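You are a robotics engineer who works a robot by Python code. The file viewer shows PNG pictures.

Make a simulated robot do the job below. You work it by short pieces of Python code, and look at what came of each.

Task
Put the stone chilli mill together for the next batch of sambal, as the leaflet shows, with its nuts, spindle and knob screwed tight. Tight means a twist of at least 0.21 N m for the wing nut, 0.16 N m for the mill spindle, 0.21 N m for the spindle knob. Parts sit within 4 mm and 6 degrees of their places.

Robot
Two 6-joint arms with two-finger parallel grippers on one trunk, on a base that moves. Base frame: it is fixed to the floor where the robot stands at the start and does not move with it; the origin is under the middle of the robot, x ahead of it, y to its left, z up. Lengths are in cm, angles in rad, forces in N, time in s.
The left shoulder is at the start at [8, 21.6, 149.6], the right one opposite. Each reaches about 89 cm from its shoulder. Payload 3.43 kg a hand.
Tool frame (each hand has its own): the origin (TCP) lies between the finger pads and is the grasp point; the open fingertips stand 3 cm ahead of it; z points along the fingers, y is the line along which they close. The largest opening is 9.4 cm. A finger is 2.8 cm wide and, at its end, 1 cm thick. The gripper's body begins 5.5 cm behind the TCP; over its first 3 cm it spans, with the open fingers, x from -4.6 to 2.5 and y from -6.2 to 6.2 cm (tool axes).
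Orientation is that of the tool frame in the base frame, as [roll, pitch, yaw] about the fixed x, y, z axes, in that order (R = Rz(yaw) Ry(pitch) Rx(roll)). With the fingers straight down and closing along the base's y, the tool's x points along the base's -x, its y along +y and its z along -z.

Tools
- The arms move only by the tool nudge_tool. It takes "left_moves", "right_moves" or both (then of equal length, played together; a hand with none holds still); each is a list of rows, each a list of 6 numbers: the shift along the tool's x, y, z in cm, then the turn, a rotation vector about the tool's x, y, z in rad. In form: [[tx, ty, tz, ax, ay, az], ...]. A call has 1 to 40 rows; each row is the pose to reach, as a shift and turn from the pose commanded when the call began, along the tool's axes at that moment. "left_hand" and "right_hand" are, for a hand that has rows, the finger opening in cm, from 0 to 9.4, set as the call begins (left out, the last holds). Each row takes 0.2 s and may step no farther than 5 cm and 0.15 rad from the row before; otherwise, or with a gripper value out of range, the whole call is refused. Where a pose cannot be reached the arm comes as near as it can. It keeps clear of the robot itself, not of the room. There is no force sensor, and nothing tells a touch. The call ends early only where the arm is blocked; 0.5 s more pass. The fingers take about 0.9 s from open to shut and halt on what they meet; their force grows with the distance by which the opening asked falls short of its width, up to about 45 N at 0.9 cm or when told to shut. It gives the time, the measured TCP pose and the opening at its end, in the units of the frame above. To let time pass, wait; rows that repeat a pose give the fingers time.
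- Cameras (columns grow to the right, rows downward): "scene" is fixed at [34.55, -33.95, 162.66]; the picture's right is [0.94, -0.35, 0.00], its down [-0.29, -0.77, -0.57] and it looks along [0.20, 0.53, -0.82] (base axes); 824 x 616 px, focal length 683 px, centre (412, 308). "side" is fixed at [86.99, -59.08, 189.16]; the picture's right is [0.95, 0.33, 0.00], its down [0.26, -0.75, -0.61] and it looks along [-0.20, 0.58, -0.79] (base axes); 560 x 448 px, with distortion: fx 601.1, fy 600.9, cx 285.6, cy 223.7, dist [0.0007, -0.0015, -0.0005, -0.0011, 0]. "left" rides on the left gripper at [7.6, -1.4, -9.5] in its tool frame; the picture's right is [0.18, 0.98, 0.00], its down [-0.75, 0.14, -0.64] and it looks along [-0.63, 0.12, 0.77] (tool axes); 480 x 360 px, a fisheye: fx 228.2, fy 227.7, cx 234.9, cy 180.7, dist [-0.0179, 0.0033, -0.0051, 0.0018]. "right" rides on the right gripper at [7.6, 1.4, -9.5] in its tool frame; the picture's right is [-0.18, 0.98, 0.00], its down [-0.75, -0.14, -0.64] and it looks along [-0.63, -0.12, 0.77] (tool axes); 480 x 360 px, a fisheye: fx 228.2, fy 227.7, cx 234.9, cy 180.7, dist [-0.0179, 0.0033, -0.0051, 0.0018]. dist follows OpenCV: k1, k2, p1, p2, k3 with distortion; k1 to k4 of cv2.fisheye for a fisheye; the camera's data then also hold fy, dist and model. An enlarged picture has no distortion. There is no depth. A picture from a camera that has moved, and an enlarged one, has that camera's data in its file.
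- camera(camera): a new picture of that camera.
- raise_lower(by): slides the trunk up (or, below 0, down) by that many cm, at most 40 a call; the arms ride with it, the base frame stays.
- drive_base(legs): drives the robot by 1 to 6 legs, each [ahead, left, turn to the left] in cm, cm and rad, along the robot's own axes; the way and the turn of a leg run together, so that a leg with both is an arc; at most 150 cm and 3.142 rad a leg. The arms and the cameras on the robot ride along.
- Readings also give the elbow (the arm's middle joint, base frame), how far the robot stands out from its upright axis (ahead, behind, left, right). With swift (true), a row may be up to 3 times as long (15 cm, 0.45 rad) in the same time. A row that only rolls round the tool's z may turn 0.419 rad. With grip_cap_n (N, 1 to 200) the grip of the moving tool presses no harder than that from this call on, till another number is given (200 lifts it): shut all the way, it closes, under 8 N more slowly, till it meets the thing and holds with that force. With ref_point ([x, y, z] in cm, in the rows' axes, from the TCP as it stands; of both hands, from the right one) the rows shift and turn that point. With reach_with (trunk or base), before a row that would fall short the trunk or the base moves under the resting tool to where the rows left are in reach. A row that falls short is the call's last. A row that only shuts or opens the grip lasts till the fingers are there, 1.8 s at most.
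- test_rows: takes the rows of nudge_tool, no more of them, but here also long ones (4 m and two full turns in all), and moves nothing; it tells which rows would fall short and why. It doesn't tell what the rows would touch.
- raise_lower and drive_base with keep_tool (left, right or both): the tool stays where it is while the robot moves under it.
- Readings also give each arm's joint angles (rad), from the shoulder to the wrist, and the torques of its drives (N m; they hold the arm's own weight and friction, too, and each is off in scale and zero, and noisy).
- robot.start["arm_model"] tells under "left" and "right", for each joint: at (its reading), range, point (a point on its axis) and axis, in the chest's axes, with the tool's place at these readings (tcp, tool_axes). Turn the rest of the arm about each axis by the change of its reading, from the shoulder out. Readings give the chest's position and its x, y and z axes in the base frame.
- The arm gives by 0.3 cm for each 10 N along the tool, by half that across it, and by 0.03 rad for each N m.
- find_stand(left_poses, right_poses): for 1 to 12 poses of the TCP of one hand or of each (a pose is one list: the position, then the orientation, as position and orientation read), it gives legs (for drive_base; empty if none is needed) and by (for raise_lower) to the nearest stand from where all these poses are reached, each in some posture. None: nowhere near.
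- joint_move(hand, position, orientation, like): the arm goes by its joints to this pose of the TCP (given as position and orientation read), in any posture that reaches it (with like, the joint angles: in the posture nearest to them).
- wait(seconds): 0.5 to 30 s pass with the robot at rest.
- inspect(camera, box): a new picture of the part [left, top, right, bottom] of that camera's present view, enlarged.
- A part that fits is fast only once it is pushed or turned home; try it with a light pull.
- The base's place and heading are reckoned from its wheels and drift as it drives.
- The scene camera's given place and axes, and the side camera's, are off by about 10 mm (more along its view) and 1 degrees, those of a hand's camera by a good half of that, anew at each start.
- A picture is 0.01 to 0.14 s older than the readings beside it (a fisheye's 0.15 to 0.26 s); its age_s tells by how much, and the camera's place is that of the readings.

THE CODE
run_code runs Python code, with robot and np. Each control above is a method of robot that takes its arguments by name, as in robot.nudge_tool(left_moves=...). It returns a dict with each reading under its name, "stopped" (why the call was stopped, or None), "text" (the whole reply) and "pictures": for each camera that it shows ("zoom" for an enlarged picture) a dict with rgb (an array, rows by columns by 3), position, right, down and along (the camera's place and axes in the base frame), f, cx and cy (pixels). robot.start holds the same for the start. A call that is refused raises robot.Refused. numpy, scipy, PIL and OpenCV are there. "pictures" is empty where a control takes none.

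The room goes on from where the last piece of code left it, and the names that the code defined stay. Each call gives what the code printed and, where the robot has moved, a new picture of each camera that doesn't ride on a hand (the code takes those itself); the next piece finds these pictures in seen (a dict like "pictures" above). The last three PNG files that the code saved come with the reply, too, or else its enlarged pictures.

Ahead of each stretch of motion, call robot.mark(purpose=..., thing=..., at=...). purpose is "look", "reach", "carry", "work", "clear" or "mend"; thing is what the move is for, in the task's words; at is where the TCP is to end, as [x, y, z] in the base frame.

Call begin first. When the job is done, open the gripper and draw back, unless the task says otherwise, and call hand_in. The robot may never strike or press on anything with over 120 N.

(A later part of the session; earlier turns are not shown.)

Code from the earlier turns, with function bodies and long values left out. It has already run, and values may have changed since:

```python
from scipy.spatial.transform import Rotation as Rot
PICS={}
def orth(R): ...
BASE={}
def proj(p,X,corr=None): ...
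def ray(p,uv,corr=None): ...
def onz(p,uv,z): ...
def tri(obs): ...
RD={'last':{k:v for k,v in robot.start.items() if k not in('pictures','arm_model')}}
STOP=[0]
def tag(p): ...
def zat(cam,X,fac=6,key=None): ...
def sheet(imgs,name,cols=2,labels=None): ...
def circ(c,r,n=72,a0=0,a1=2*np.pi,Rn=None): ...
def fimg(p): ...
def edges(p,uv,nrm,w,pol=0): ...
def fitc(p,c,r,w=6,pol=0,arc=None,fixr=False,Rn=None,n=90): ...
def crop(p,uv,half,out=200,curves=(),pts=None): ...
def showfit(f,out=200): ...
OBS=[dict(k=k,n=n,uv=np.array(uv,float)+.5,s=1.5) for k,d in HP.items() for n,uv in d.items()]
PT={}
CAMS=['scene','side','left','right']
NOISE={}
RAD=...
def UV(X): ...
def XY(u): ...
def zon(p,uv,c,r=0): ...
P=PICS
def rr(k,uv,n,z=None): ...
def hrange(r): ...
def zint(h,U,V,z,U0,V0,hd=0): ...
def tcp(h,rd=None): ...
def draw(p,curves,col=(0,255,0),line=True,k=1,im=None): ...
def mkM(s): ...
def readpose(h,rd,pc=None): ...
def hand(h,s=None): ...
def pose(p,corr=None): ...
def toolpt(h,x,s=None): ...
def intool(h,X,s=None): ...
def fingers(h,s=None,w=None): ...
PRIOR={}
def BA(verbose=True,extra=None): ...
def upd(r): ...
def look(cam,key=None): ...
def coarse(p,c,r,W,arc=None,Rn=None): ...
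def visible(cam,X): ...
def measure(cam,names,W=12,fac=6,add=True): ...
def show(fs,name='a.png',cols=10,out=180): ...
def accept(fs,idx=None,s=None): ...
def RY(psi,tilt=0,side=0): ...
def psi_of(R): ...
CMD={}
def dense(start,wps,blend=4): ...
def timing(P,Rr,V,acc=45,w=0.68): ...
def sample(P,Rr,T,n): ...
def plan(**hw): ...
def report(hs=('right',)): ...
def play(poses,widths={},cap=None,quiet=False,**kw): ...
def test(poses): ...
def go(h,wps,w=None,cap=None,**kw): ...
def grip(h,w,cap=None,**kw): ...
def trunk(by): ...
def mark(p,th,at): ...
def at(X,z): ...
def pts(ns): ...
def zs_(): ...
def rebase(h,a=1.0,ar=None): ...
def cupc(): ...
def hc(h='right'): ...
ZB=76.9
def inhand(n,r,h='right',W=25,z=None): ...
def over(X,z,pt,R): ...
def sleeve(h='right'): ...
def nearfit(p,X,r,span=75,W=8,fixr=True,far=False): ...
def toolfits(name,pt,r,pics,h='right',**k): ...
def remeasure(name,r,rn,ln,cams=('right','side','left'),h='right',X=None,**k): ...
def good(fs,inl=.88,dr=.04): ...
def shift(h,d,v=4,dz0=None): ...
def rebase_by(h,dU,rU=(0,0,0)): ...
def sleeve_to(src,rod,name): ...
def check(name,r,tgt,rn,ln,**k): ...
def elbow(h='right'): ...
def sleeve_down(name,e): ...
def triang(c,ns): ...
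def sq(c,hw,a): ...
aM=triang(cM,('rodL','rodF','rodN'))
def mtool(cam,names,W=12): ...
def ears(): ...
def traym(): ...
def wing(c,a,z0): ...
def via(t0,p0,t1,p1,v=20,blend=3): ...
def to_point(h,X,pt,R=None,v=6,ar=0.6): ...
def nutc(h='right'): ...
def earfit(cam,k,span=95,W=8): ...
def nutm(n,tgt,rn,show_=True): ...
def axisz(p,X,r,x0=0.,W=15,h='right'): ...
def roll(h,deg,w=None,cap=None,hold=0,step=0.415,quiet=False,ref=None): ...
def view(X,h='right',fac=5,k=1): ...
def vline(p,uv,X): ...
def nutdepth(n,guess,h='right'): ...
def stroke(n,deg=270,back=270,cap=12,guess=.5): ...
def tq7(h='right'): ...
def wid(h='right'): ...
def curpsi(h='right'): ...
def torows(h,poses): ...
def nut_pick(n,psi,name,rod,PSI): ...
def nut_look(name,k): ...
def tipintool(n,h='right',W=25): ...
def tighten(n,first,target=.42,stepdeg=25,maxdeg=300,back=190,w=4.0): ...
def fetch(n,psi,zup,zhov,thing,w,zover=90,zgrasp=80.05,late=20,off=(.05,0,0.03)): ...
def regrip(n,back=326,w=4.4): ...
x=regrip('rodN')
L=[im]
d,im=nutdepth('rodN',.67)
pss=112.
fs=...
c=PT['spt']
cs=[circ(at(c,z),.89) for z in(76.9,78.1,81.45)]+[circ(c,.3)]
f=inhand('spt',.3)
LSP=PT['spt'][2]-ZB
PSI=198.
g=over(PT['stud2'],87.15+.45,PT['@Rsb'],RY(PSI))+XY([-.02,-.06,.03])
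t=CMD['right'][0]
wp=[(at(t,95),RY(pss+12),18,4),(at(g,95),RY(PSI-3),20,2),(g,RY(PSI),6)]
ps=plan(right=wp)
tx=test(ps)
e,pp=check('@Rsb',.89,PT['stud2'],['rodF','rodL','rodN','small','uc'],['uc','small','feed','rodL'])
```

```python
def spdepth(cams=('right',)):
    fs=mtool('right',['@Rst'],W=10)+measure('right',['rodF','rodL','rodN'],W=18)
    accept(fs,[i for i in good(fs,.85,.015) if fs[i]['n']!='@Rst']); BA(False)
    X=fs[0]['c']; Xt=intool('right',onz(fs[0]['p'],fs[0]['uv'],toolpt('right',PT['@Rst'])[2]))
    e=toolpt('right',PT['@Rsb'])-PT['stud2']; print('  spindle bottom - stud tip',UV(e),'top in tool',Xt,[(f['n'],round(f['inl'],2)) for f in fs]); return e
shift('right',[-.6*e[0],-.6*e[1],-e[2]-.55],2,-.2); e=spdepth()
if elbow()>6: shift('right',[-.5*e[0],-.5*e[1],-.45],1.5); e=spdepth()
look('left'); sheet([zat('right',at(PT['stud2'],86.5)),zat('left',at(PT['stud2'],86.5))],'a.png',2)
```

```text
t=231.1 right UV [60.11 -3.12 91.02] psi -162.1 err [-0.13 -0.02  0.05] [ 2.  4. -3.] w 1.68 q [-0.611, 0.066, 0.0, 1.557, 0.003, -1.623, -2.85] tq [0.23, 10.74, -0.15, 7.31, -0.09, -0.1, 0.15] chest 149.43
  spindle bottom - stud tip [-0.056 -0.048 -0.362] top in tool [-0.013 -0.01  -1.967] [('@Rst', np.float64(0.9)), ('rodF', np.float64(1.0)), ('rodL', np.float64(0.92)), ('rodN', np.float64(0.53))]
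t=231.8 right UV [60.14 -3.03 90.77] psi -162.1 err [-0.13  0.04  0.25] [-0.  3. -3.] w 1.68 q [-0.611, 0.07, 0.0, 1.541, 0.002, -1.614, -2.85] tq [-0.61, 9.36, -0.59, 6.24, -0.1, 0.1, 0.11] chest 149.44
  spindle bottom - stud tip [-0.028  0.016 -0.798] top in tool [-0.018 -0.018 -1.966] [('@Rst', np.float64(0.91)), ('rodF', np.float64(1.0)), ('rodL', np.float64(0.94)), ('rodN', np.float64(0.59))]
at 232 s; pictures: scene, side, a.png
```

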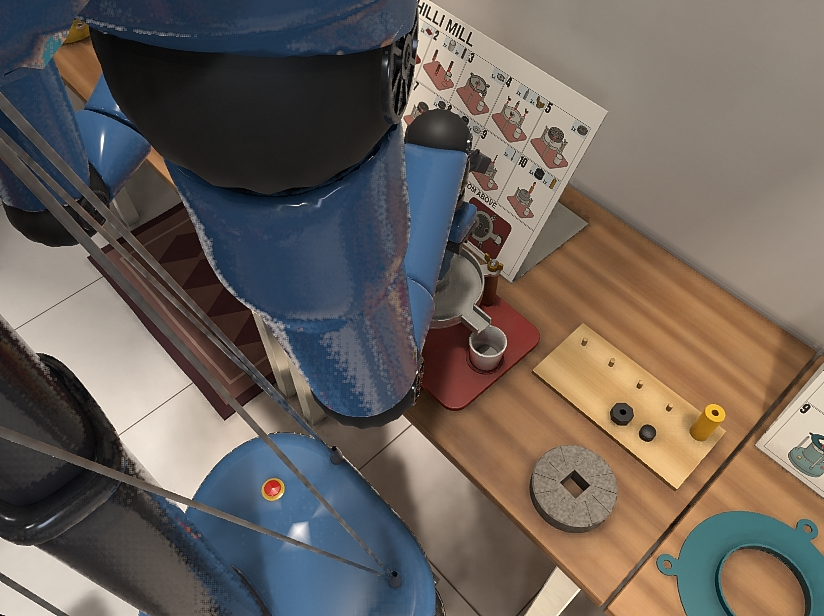

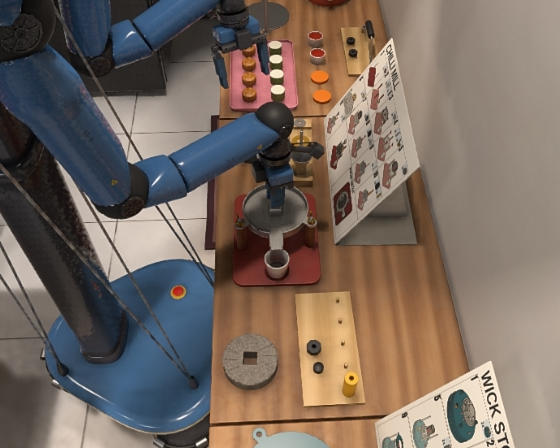

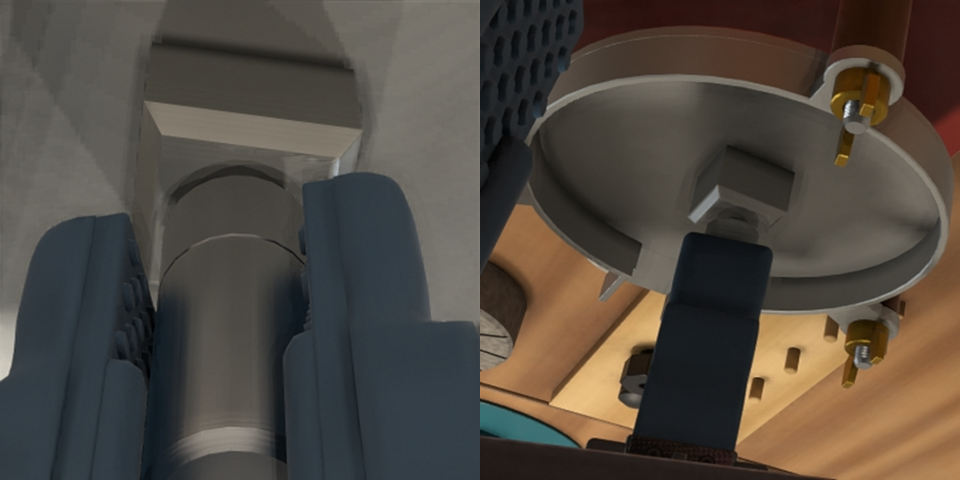

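```python
mark('work','mill spindle',CMD['right'][0])
def sptop():
    look('right'); X=at(PT['stud2'],ZS[0]); p=zat('right',X); f=fitc(p,coarse(p,X,.3,30),.3,w=3)
    fs=measure('right',['rodF','rodL','rodN'],W=18); accept(fs,good(fs,.85,.015)); BA(False)
    Y=vline(p,f['uv'],PT['stud2']); ZS[0]=Y[2]; print('  spindle top z %.3f, bottom above boss %.3f'%(Y[2],Y[2]-LSP-85.96),'in tool',intool('right',Y).round(2),[(f['n'],round(f['inl'],2)) for f in fs],round(f['inl'],2)); return intool('right',Y)
ZS=[87.15-.8+LSP]; sptop()
t,R=CMD['right']
roll('right',326); x=sptop(); assert tq7()<.3
roll('right',-326,w=2.8,hold=1); grip('right',0,quiet=True); x=sptop()
roll('right',326,ref=np.array([x[0]*.7,0,0])); x=sptop()
sheet([zat('right',at(PT['stud2'],86.5))],'a.png',1)
```

```text
spindle top z 92.700, bottom above boss 0.369 in tool [ 0.   -0.01 -1.98] [('rodF', np.float64(1.0)), ('rodL', np.float64(0.91)), ('rodN', np.float64(0.6))] 0.93
t=235.4 (+3.6, 15 rows) roll 326 UV [60.24 -3.07 90.51] w 1.68 q7 2.843 tq [0.47, 8.2, -0.42, 7.22, -0.22, -0.45, 0.12]
  spindle top z 92.594, bottom above boss 0.263 in tool [ 0.01 -0.01 -1.99] [('rodF', np.float64(0.9)), ('rodL', np.float64(1.0)), ('rodN', np.float64(0.59))] 0.91
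t=239.4 (+4.0, 16 rows) roll -326 UV [60.14 -3.06 90.42] w 2.81 q7 -2.857 tq [-0.16, 10.77, -0.16, 6.75, -0.12, -0.18, 0.06]
  spindle top z 92.587, bottom above boss 0.256 in tool [-0.04 -0.02 -2.09] [('rodF', np.float64(1.0)), ('rodL', np.float64(0.91)), ('rodN', np.float64(0.61))] 0.93
t=243.5 (+3.4, 15 rows) roll 326 UV [60.2  -3.02 90.58] w 1.71 q7 2.838 tq [0.49, 9.84, -0.19, 7.87, -0.2, -0.5, 0.12]
  spindle top z 92.931, bottom above boss 0.600 in tool [ 0.21  0.03 -2.3 ] [('rodF', np.float64(0.51)), ('rodL', np.float64(1.0)), ('rodN', np.float64(0.56))] 0.93
at 243 s; pictures: scene, side, a.png
```

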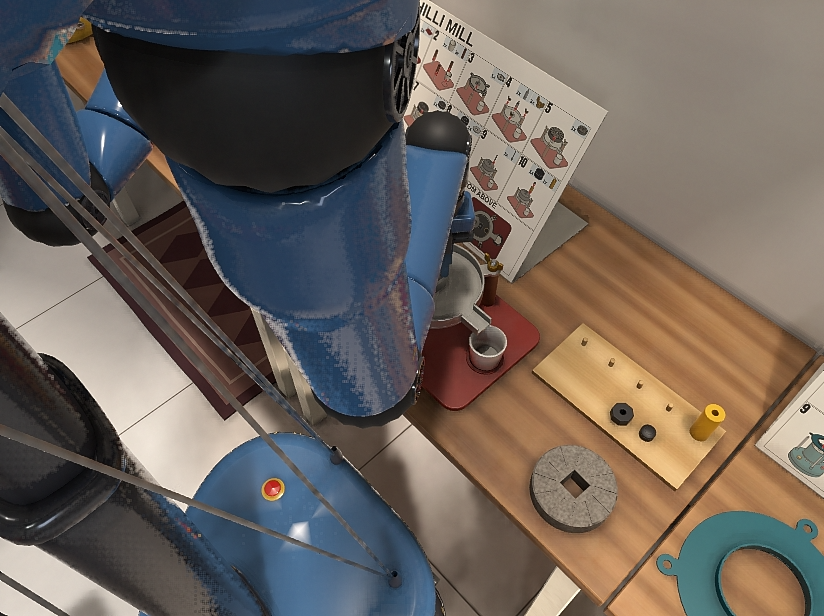

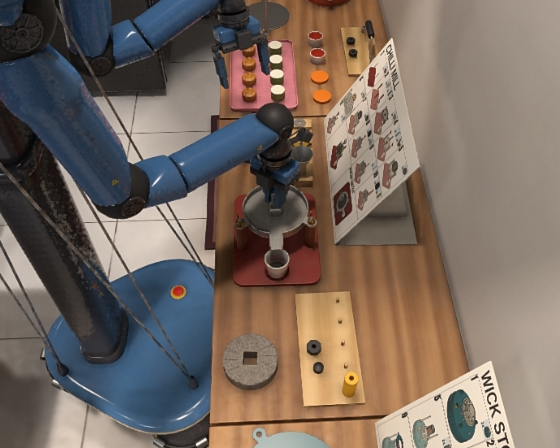

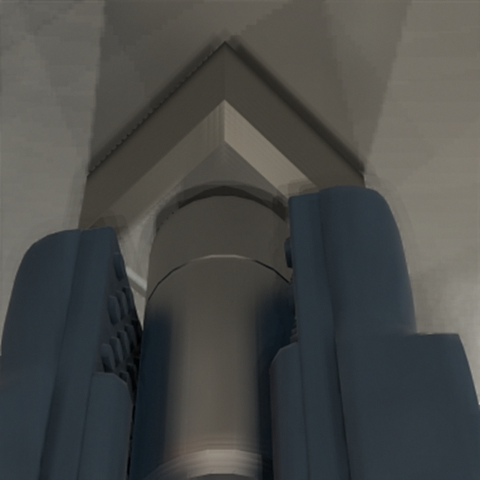

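```python
def sptop(W=35):
    look('right'); X=at(PT['stud2'],ZS[0]); p=zat('right',X); f=fitc(p,coarse(p,X,.3,40),.3,w=3); f['n']='top'
    fs=measure('right',['rodF','rodL','rodN'],W=W); show(fs+[f]); accept(fs,good(fs,.85,.015)); BA(False)
    Y=vline(p,f['uv'],PT['stud2']); ZS[0]=Y[2]; print('  spindle top z %.3f, bottom above boss %.3f'%(Y[2],Y[2]-LSP-85.96),'in tool',intool('right',Y).round(2),[(f['n'],round(f['inl'],2)) for f in fs],round(f['inl'],2)); return intool('right',Y)
ZS[0]=92.47; x=sptop(); print(NOISE[('right',STOP[0])])
```

```text
spindle top z 92.936, bottom above boss 0.605 in tool [ 0.21  0.03 -2.3 ] [('rodF', np.float64(0.64)), ('rodL', np.float64(1.0)), ('rodN', np.float64(0.53))] 0.93
[-0.257 -0.158  0.12   0.     0.001  0.001]
at 243 s; pictures: a.png
```

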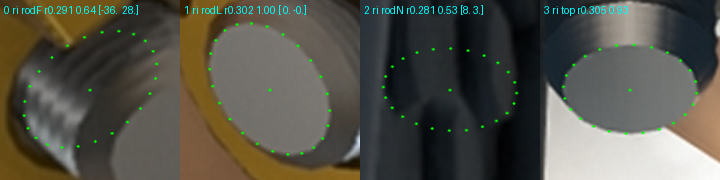

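```python
for c in CAMS: look(c)
print(BASE['right']['dt'],BASE['right']['dr'],RD['last']['right_orientation'],psi_of(hand('right')[1]),psi_of(CMD['right'][1]))
cs=[circ(PT[n],.3) for n in('rodL','rodN','rodF')]+[circ(PT['cup2'],2.71)]
pp=[zat('side',at(PT['stud2'],84)+XY([0,-4,0]),4.5),zat('left',PT['rodL'],4),zat('right',PT['rodF']),zat('right',PT['rodL']),zat('scene',PT['rodF']-[0,0,4])]
sheet([draw(p,cs) for p in pp[:4]],'a.png',2); sheet([draw(pp[4],cs)],'b.png',1)
```

```text
[ 0.127  0.065 -0.136] [ 0.003 -0.     0.   ] [-3.14, 0.002, 1.289] -127.93011878557242 -128.0
at 243 s; pictures: a.png, b.png
```

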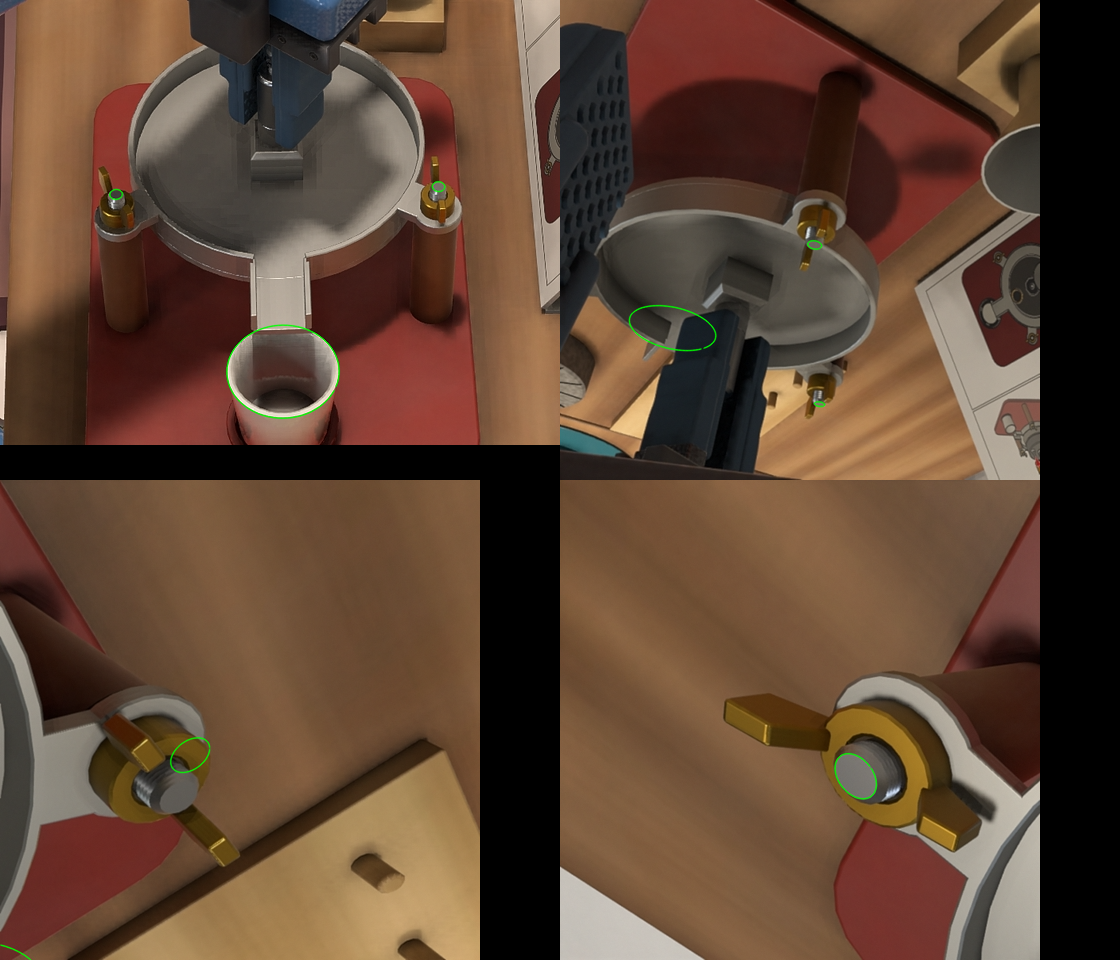

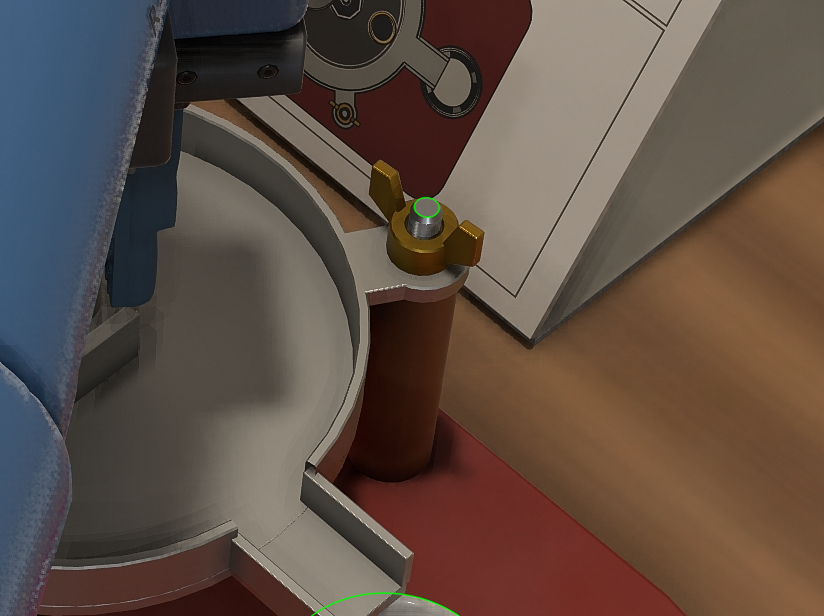

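```python
bad={STOP[0],STOP[0]-3}
OBS[:]=[o for o in OBS if not(PICS[o['k']]['cam']=='right' and PICS[o['k']]['stop'] in bad)]
for s in bad: NOISE.pop(('right',s),None)
BA(False)
def gapview(z,name='a.png'):
    L=[]
    for c in('side','left','right'):
        look(c); p=zat(c,at(PT['stud2'],86.5)); s=p['f']/np.linalg.norm(pose(p)[1]-PT['stud2'])*2
        a=np.arctan2(*(pose(p)[1]-PT['stud2'])[[1,0]])
        L.append(crop(p,proj(p,at(PT['stud2'],86.6))[0],s,600,[proj(p,circ(at(PT['stud2'],z+dz),.89,14,a-1.2,a+1.2)) for dz in(0,1.2)]+[proj(p,sq(at(PT['stud2'],85.96),1.02,aM))]))
    sheet(L,name,3)
gapview(85.96+.14)
```

```text
at 243 s; pictures: a.png
```

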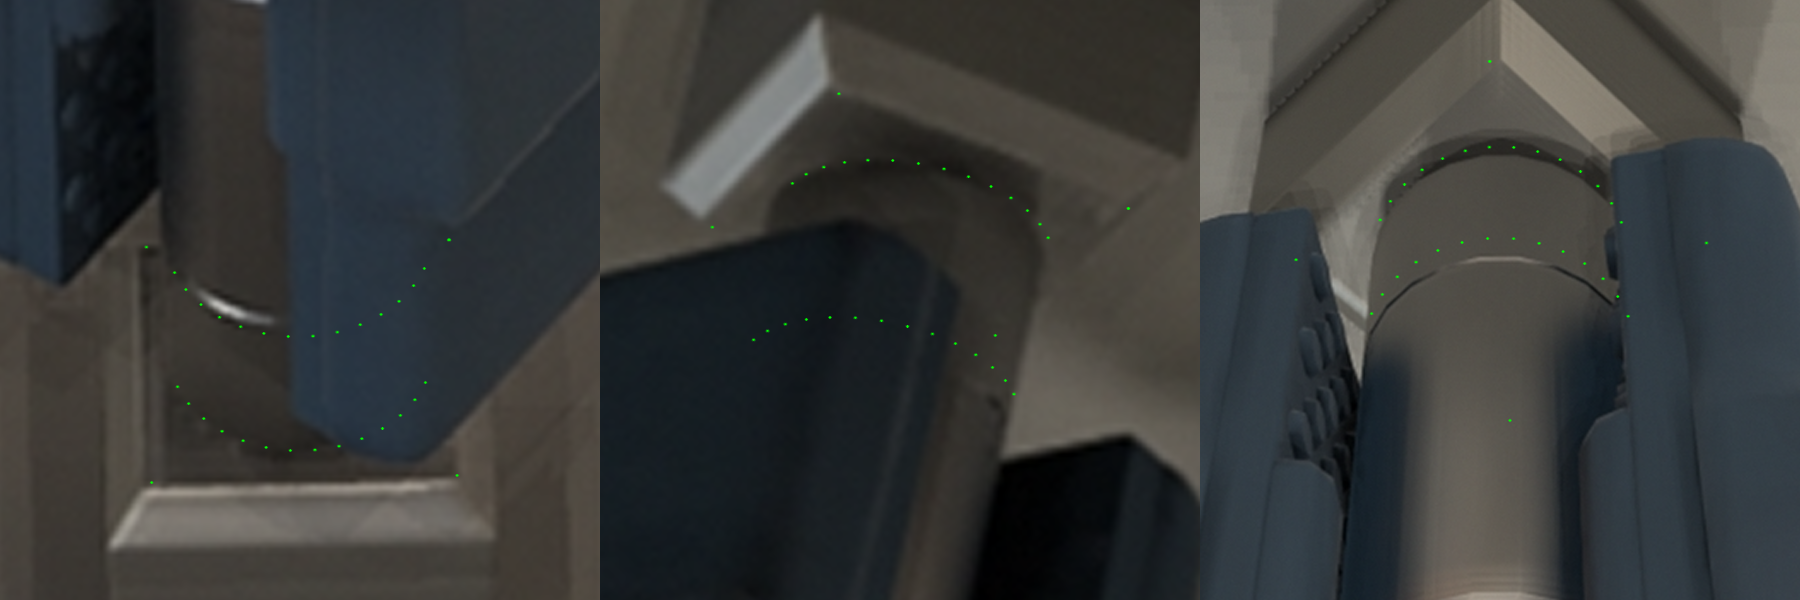

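```python
roll('right',-326,w=2.8,hold=1); grip('right',0,quiet=True)
roll('right',326); gapview(85.96+.03)
```

```text
t=247.3 (+3.8, 16 rows) roll -326 UV [60.18 -3.07 90.57] w 2.85 q7 -2.857 tq [-0.11, 10.77, -0.32, 6.9, -0.11, -0.11, 0.09]
t=251.5 (+3.4, 15 rows) roll 326 UV [60.12 -3.11 90.44] w 1.71 q7 2.84 tq [0.04, 10.11, -0.18, 7.92, -0.06, 0.19, 0.09]
at 251 s; pictures: scene, side, a.png
```

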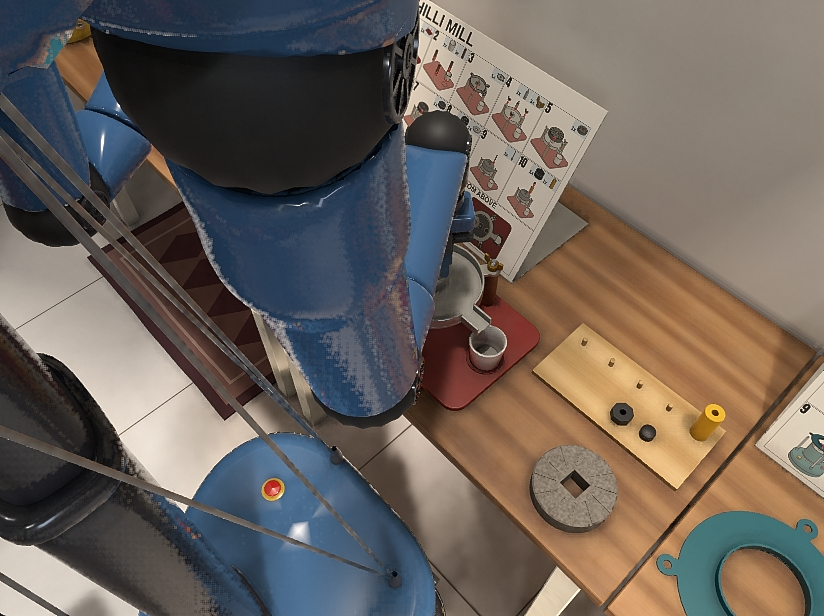

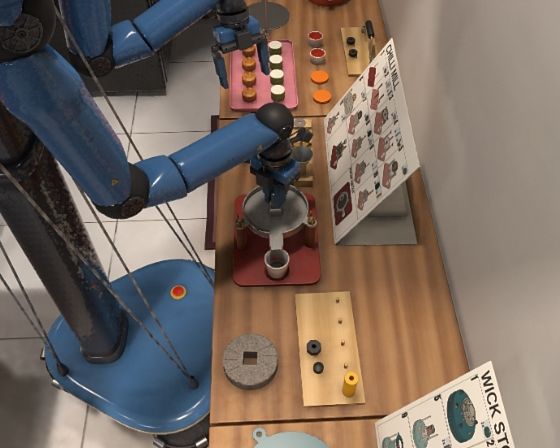

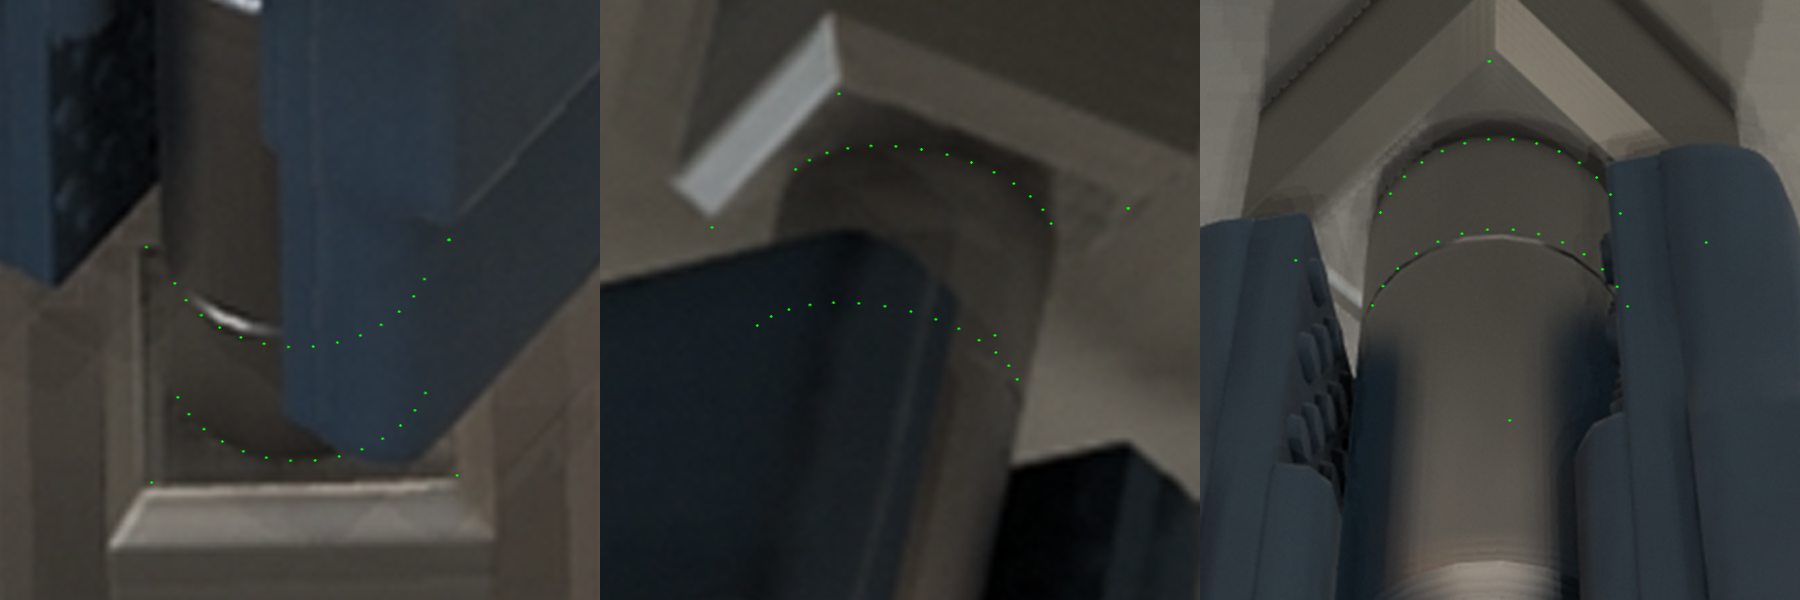

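```python
roll('right',-326,w=2.8,hold=1); grip('right',0,quiet=True)
tot=160; roll('right',160)
while tq7()<.40 and tot<=296: roll('right',30,step=.27); tot+=30
print(tot); gapview(85.96-.04)
```

```text
t=255.5 (+4.0, 16 rows) roll -326 UV [60.14 -3.07 90.49] w 2.79 q7 -2.847 tq [0.08, 10.37, -0.36, 7.16, -0.07, -0.02, 0.08]
t=258.2 (+2.0, 8 rows) roll 160 UV [60.11 -3.11 90.45] w 1.73 q7 -0.068 tq [0.62, 10.68, -0.14, 7.3, -0.11, 0.01, 0.45]
160
at 258 s; pictures: scene, side, a.png
```

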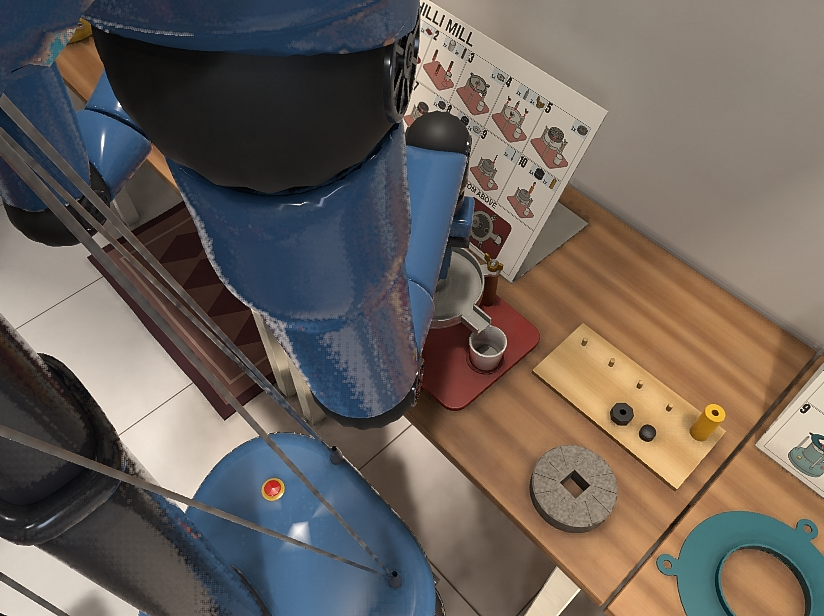

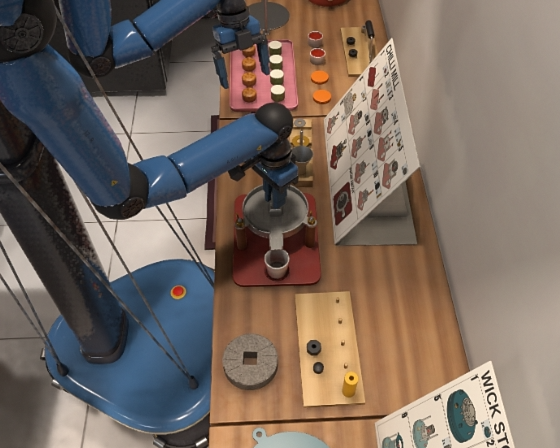

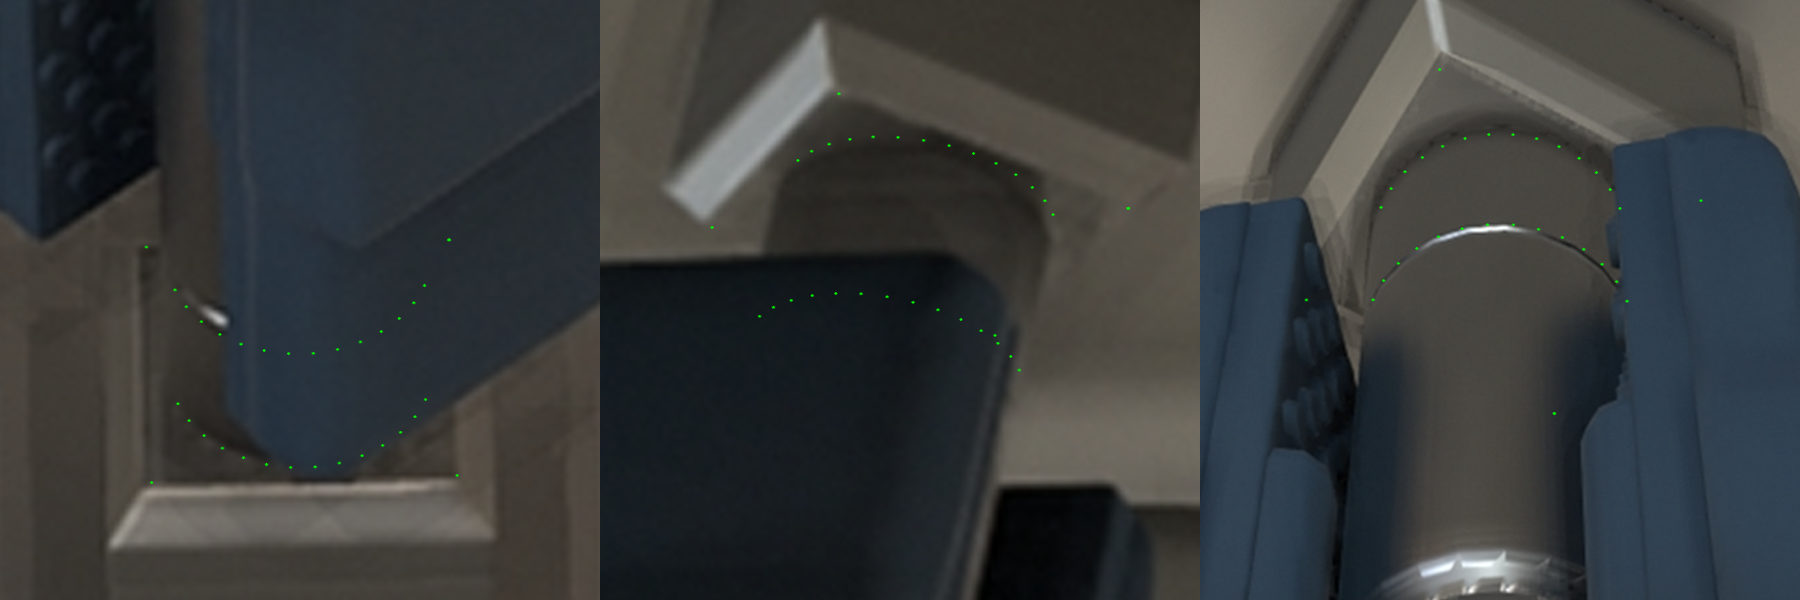

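```python
mark('clear','mill spindle',CMD['right'][0]+[0,0,7]); grip('right',5.0)
Q=['q1','q2','q3','q4']; cL=np.mean([PT[q] for q in Q],0)
def sqang(X):
    c=np.mean(X,0); a=[np.degrees(np.arctan2(*UV(x-c)[[1,0]])) for x in X]; return np.mean([(v-45+45)%90-45 for v in a])
aL=sqang([PT[q] for q in Q]); print('lower stone',UV(cL),aL,[np.linalg.norm(PT[Q[i]]-PT[Q[i-1]]) for i in range(4)])
fs=[]
for k,c in[('scene_ls',cL),('side_ls',cL),('right_ls',cL),('scene_us',PT['uc']),('side_us',PT['uc']),('left_us',PT['uc'])]:
    for dz,far in((-.17,False),):
        f=nearfit(P[k],c+[0,0,dz],5.42,span=100,W=3,fixr=False,far=far); fs.append(f); print(k,UV(f['c']-c),f['r'],f['inl'])
print('lower bottom',zon(P['scene_ls'],(400,574),cL,5.45),'upper bottom',zon(P['scene_us'],(425,503),PT['uc'],5.45),UV(PT['uc']),UV(PT['feed']-PT['uc']),UV(PT['small']-PT['uc']))
show(fs,out=600,cols=3)
```

```text
t=259.2 right UV [60.13 -3.1  90.42] psi 37.9 err [-0.13 -0.04 -0.1 ] [ 1. -0. -1.] w 5.03 q [-0.613, 0.068, 0.0, 1.538, 0.0, -1.604, -0.058] tq [0.4, 10.38, -0.22, 7.2, -0.04, -0.15, 0.13] chest 149.63
lower stone [ 54.098 -35.994  78.837] -3.8834596822969107 [np.float64(2.7858192569256426), np.float64(2.7647386611391243), np.float64(2.797075385587523), np.float64(2.774777569557605)]
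scene_ls [-0.024  0.001 -0.17 ] 5.490136370799651 1.0
side_ls [-0.017 -0.003 -0.17 ] 5.486015463827769 1.0
right_ls [-0.031  0.003 -0.17 ] 5.48958506694874 0.9888888888888889
scene_us [-0.058 -0.11  -0.17 ] 5.4818622560971875 0.9555555555555556
side_us [ 0.005 -0.123 -0.17 ] 5.488245296021743 0.9333333333333333
left_us [-0.002 -0.056 -0.17 ] 5.4801029530879015 0.7666666666666667
lower bottom 75.81736257985712 upper bottom 75.87080816068611 [55.122 24.699 79.364] [-0.564  3.559  0.   ] [ 0.63  -3.951  0.001]
at 259 s; pictures: scene, side, a.png
```

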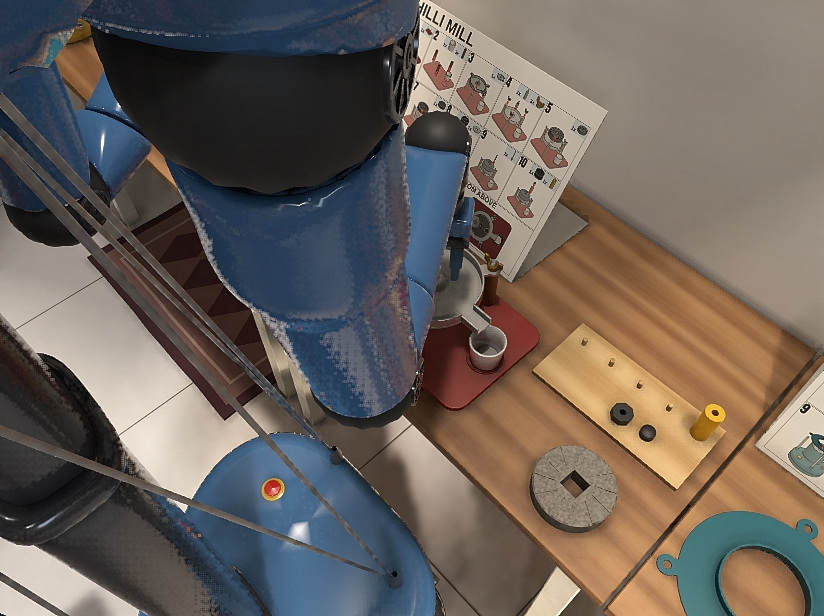

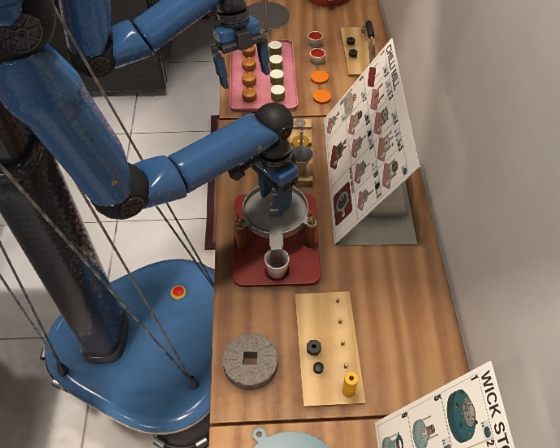

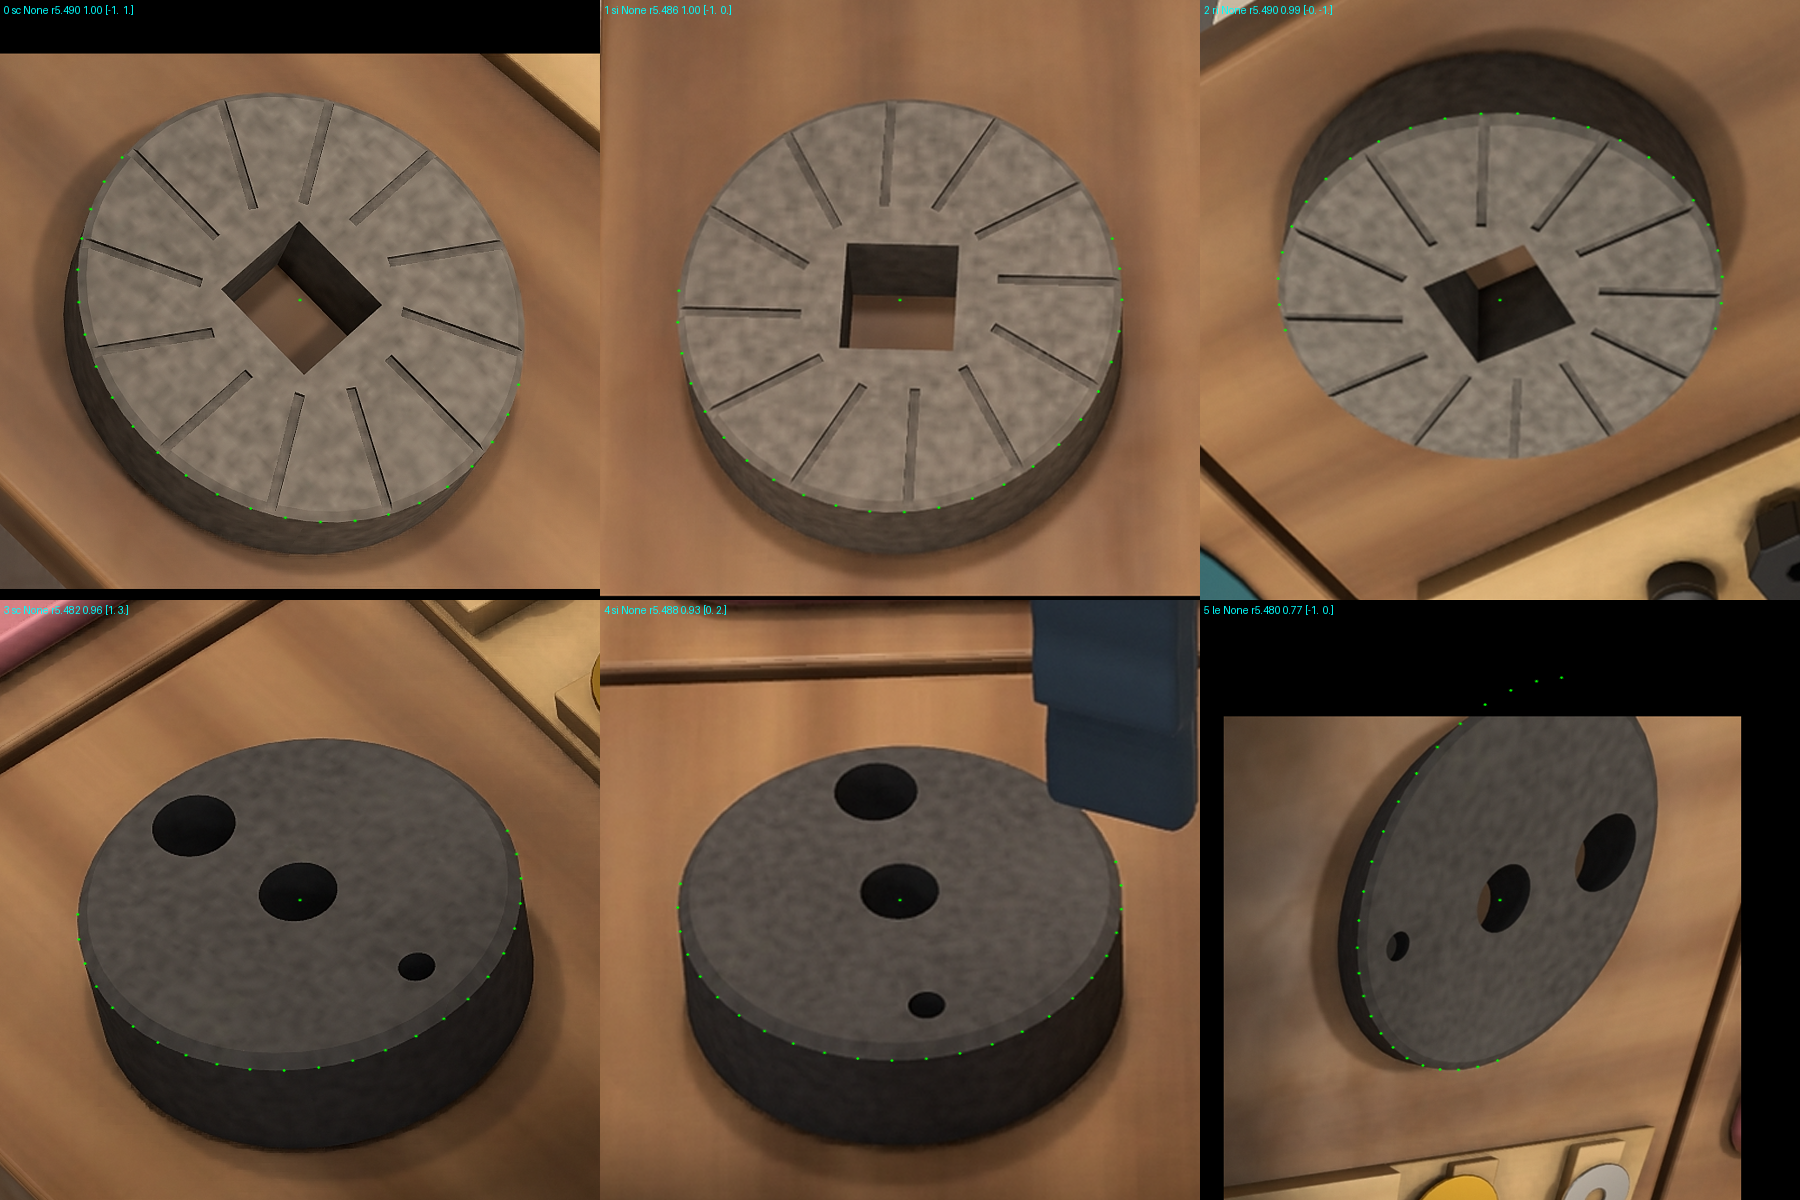

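```python
RS=5.5
def duo(c,a,gap,depth=1.2,w=5.0,tau=5):
    """hand poses for a stone with top centre c, hold axis turned by a; gap>0 clear of the rim, <0 pressing"""
    o={}
    for h,s in(('left',1),('right',-1)):
        R=RY(-90*s+a,tau); v=XY(Rot.from_euler('z',a,degrees=True).apply([0,s,0]))
        X=np.array(c)+v*(np.sqrt(RS**2-(w/2)**2)+gap)-[0,0,depth]
        o[h]=(X-R@[-1.38,0,2.97],R)
    return o
hv=duo(at(cL,94.3),aL,.7)
for h in hv: print(h,UV(hv[h][0]))
look('left'); fs=measure('left',['uc','small','feed','rodL'],W=10); accept(fs,good(fs)); BA(False); hc('left')
tR=CMD['right'][0]; tL=CMD['left'][0]
wr=[(at(tR,97.5),RY(45),16,1.5),(hv['right'][0],hv['right'][1],20)]
wl=[(XY([54,10,101]),RY(-80,9),20,5),(XY([54,-16,99]),RY(-92,5),20,5),(hv['left'][0],hv['left'][1],14)]
ps=plan(right=wr,left=wl); print(len(ps['right']),test(ps))
print([round(float(np.linalg.norm(a[0]-b[0])),1) for a,b in zip(ps['left'],ps['right'])])
```

```text
left [ 54.588 -28.778  95.938]
right [ 53.608 -43.21   95.938]
hand-cmd left [-0.165 -0.072 -0.113] [ 0.2 -2.9 -0.4]
17 left hand would fall short: row 14, 15, 16, 17 (row 14: the arm would meet the robot's body; short by 0.3 cm and 0.0 rad; no clear posture reaches the last pose from here; it does with the base -10.0 cm ahead and 0.0 to the left and the trunk moved by -15.0; with reach_with the robot looks for a place from which the rows are in reach)
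[30.0, 26.9, 22.4, 19.7, 18.9, 18.1, 17.4, 16.6, 15.8, 15.1, 14.4, 14.2, 14.4, 14.9, 15.2, 14.7, 14.5]
at 259 s; pictures: scene, side, 909_zoom.png, 910_zoom.png, 911_zoom.png
```

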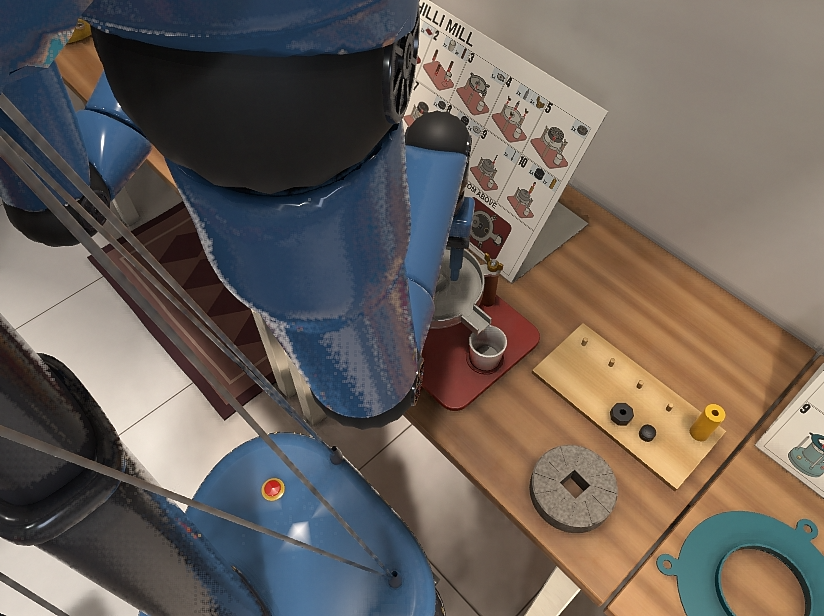

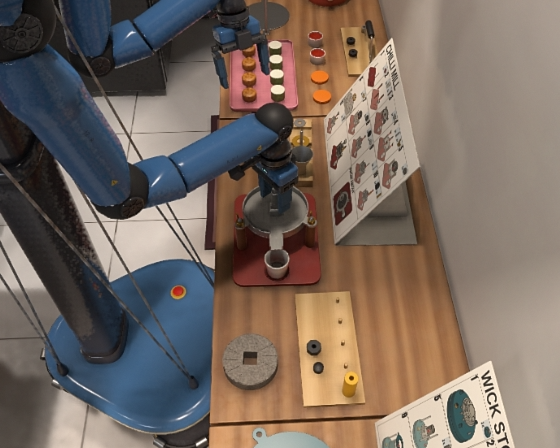

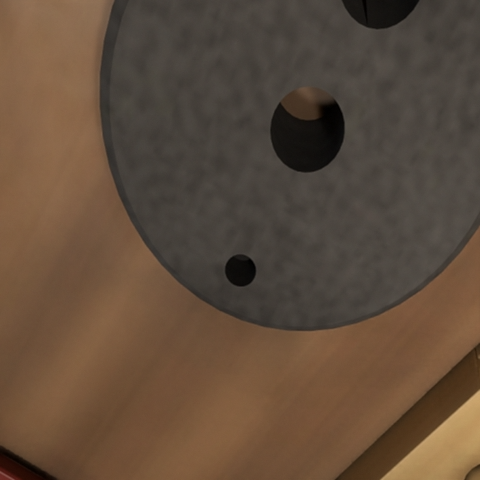

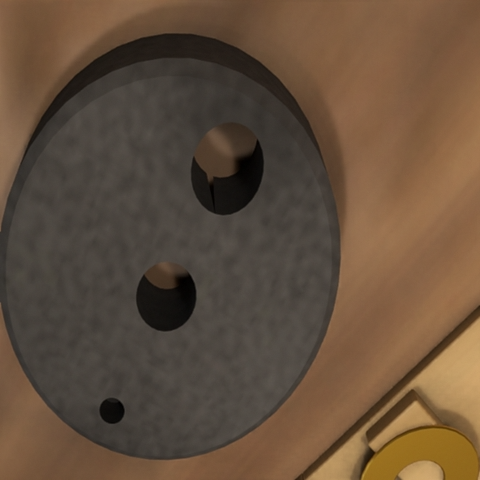

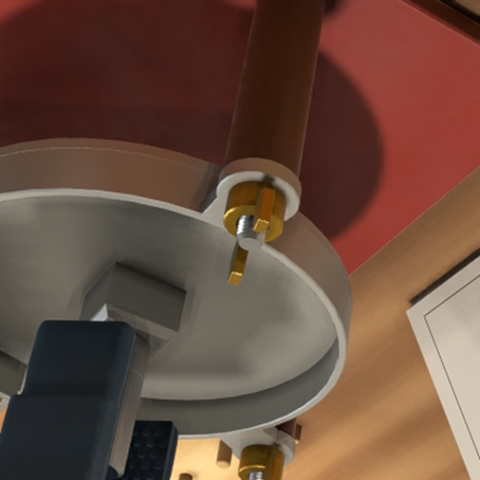

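```python
def probe(U,V,z,psi=-94,tau=5,rV=-48):
    wr=[(at(tR,97.5),RY(45),16,1.5),(XY([53,rV,96]),RY(86,5),20)]
    wl=[(XY([U,10,min(z+3,101)]),RY(-80,9),20,5),(XY([U,V,z]),RY(psi,tau),12)]
    ps=plan(right=wr,left=wl); tx=test(ps)
    import re; m=re.search(r'row (\d+): ([^;]*)',tx)
    return (UV(ps['left'][int(m.group(1))-1][0]).round(1),m.group(2),tx[:10]) if m else tx
for U,z in[(54.6,96),(54.6,91),(54.6,101),(58,96),(62,96),(50,96)]: print(U,z,probe(U,-33,z))
def P6(t,R): return [*np.round(t,2).tolist(),*Rot.from_matrix(R).as_euler('xyz').round(3).tolist()]
for nm,c,a in[('lower',cL,aL),('upper',PT['uc'],9)]:
    A=[duo(c,a,0),duo(c+[0,0,6],a,0)]
    r=robot.find_stand(left_poses=[P6(*d['left']) for d in A],right_poses=[P6(*d['right']) for d in A]); print(nm,r['text'])
```

```text
54.6 96 (array([ 54.6, -25.3,  96.5]), "the arm would meet the robot's body", 'left hand ')
54.6 91 (array([ 54.6, -25.1,  91.6]), "the arm would meet the robot's body", 'left hand ')
54.6 101 (array([ 54.6, -25.3, 101. ]), "the arm would meet the robot's body", 'left hand ')
58 96 (array([ 58. , -29.9,  96.2]), "the arm would meet the robot's body", 'left hand ')
62 96 (array([ 62., -33.,  96.]), "the arm would meet the robot's body", 'left hand ')
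50 96 (array([ 50. , -18.2,  97. ]), "the arm would meet the robot's body", 'left hand ')
lower legs: [[0.0, -15.0, 0.0], [0.0, 0.0, -0.524]]
by: -10.0
upper legs: [[0.0, 15.0, 0.0]]
by: -10.0
at 259 s; pictures: scene, side
```

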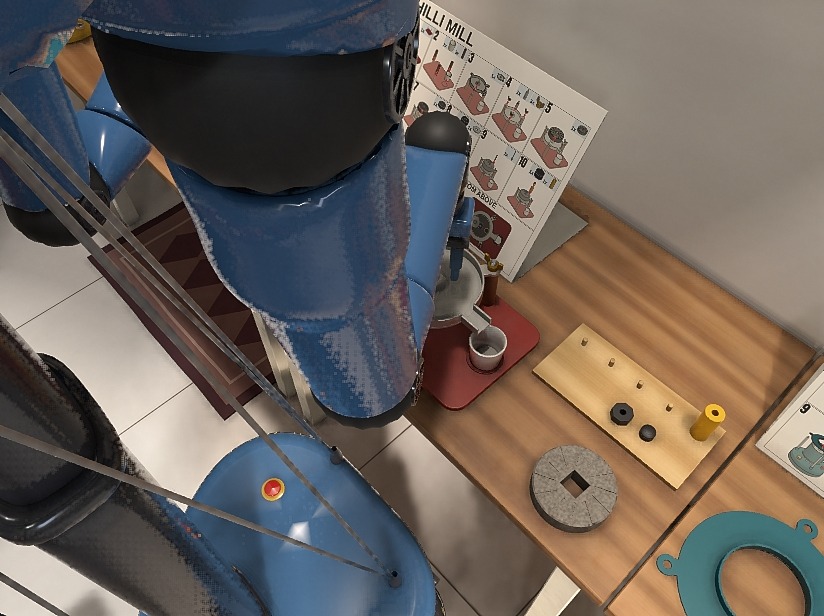

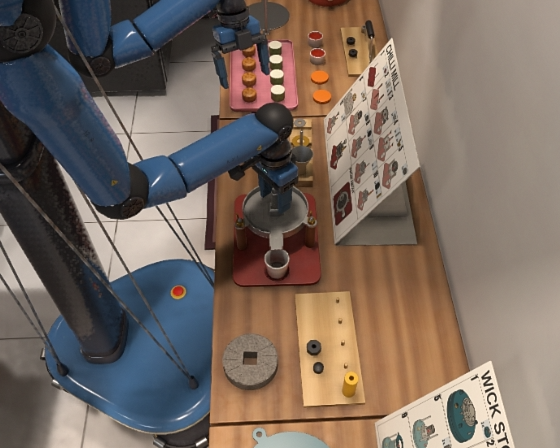

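```python
def plan(hold=1,**hw):
    D_={h:dense(CMD[h],w) for h,w in hw.items()}; T={h:timing(*d) for h,d in D_.items()}
    n=max(1,int(np.ceil(max(t[-1] for t in T.values())/0.2)))
    o={h:sample(D_[h][0],D_[h][1],T[h],n) for h in hw}
    return {h:v+[v[-1]]*hold for h,v in o.items()}
rebase('left',1,.7); rebase_by('right',[-.06,.02,-.03],[.5,2.5,-1])
t=CMD['right'][0]; mark('clear','mill spindle',at(t,98))
go('right',[(at(t,98),RY(48),16)])
mark('reach','lower stone',hv['right'][0])
r=robot.drive_base(legs=[[-7.5,0,0]]); EPOCH=2; upd(r); print(r['robot x, y, heading'],r['stopped'])
hd=0.372; dv=-7.5*np.array([np.cos(hd),np.sin(hd),0])
for h in CMD: CMD[h]=(CMD[h][0]+dv,CMD[h][1])
report(('left','right'))
fs=measure('right',['rodN','rodL','rodF','cup2','knob'],W=25)+measure('left',['uc','small','feed','rodL','rodF','pin','sw'],W=25); show(fs)
```

```text
t=260.6 right UV [60.18 -3.16 97.97] psi 48.0 err [-0.02 -0.12 -0.03] [ 0. -3. -1.] w 5.03 q [-0.614, 0.073, 0.0, 1.763, 0.0, -1.836, -0.236] tq [0.36, 10.04, -0.04, 7.17, -0.01, -0.07, 0.09] chest 149.63
[13.67, 2.24, 0.367] None
t=262.2 left UV [ 45.79  24.86 102.26] psi -65.1 err [-0.6  -0.16  0.15] [ 1. -5. -0.] w 9.42 q [0.476, -0.264, 0.0, 2.213, 0.283, -1.939, -1.497] tq [0.47, 3.85, -0.05, 8.04, 0.52, 0.27, -0.08] chest 149.55
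t=262.2 right UV [52.34 -3.05 98.11] psi 48.0 err [-0.35 -0.08  0.11] [-0. -6. -1.] w 5.03 q [-0.614, 0.073, 0.0, 1.763, 0.0, -1.834, -0.234] tq [0.29, 10.34, 0.08, 7.62, -0.11, -0.04, 0.05] chest 149.55
at 262 s; pictures: scene, side, a.png
```

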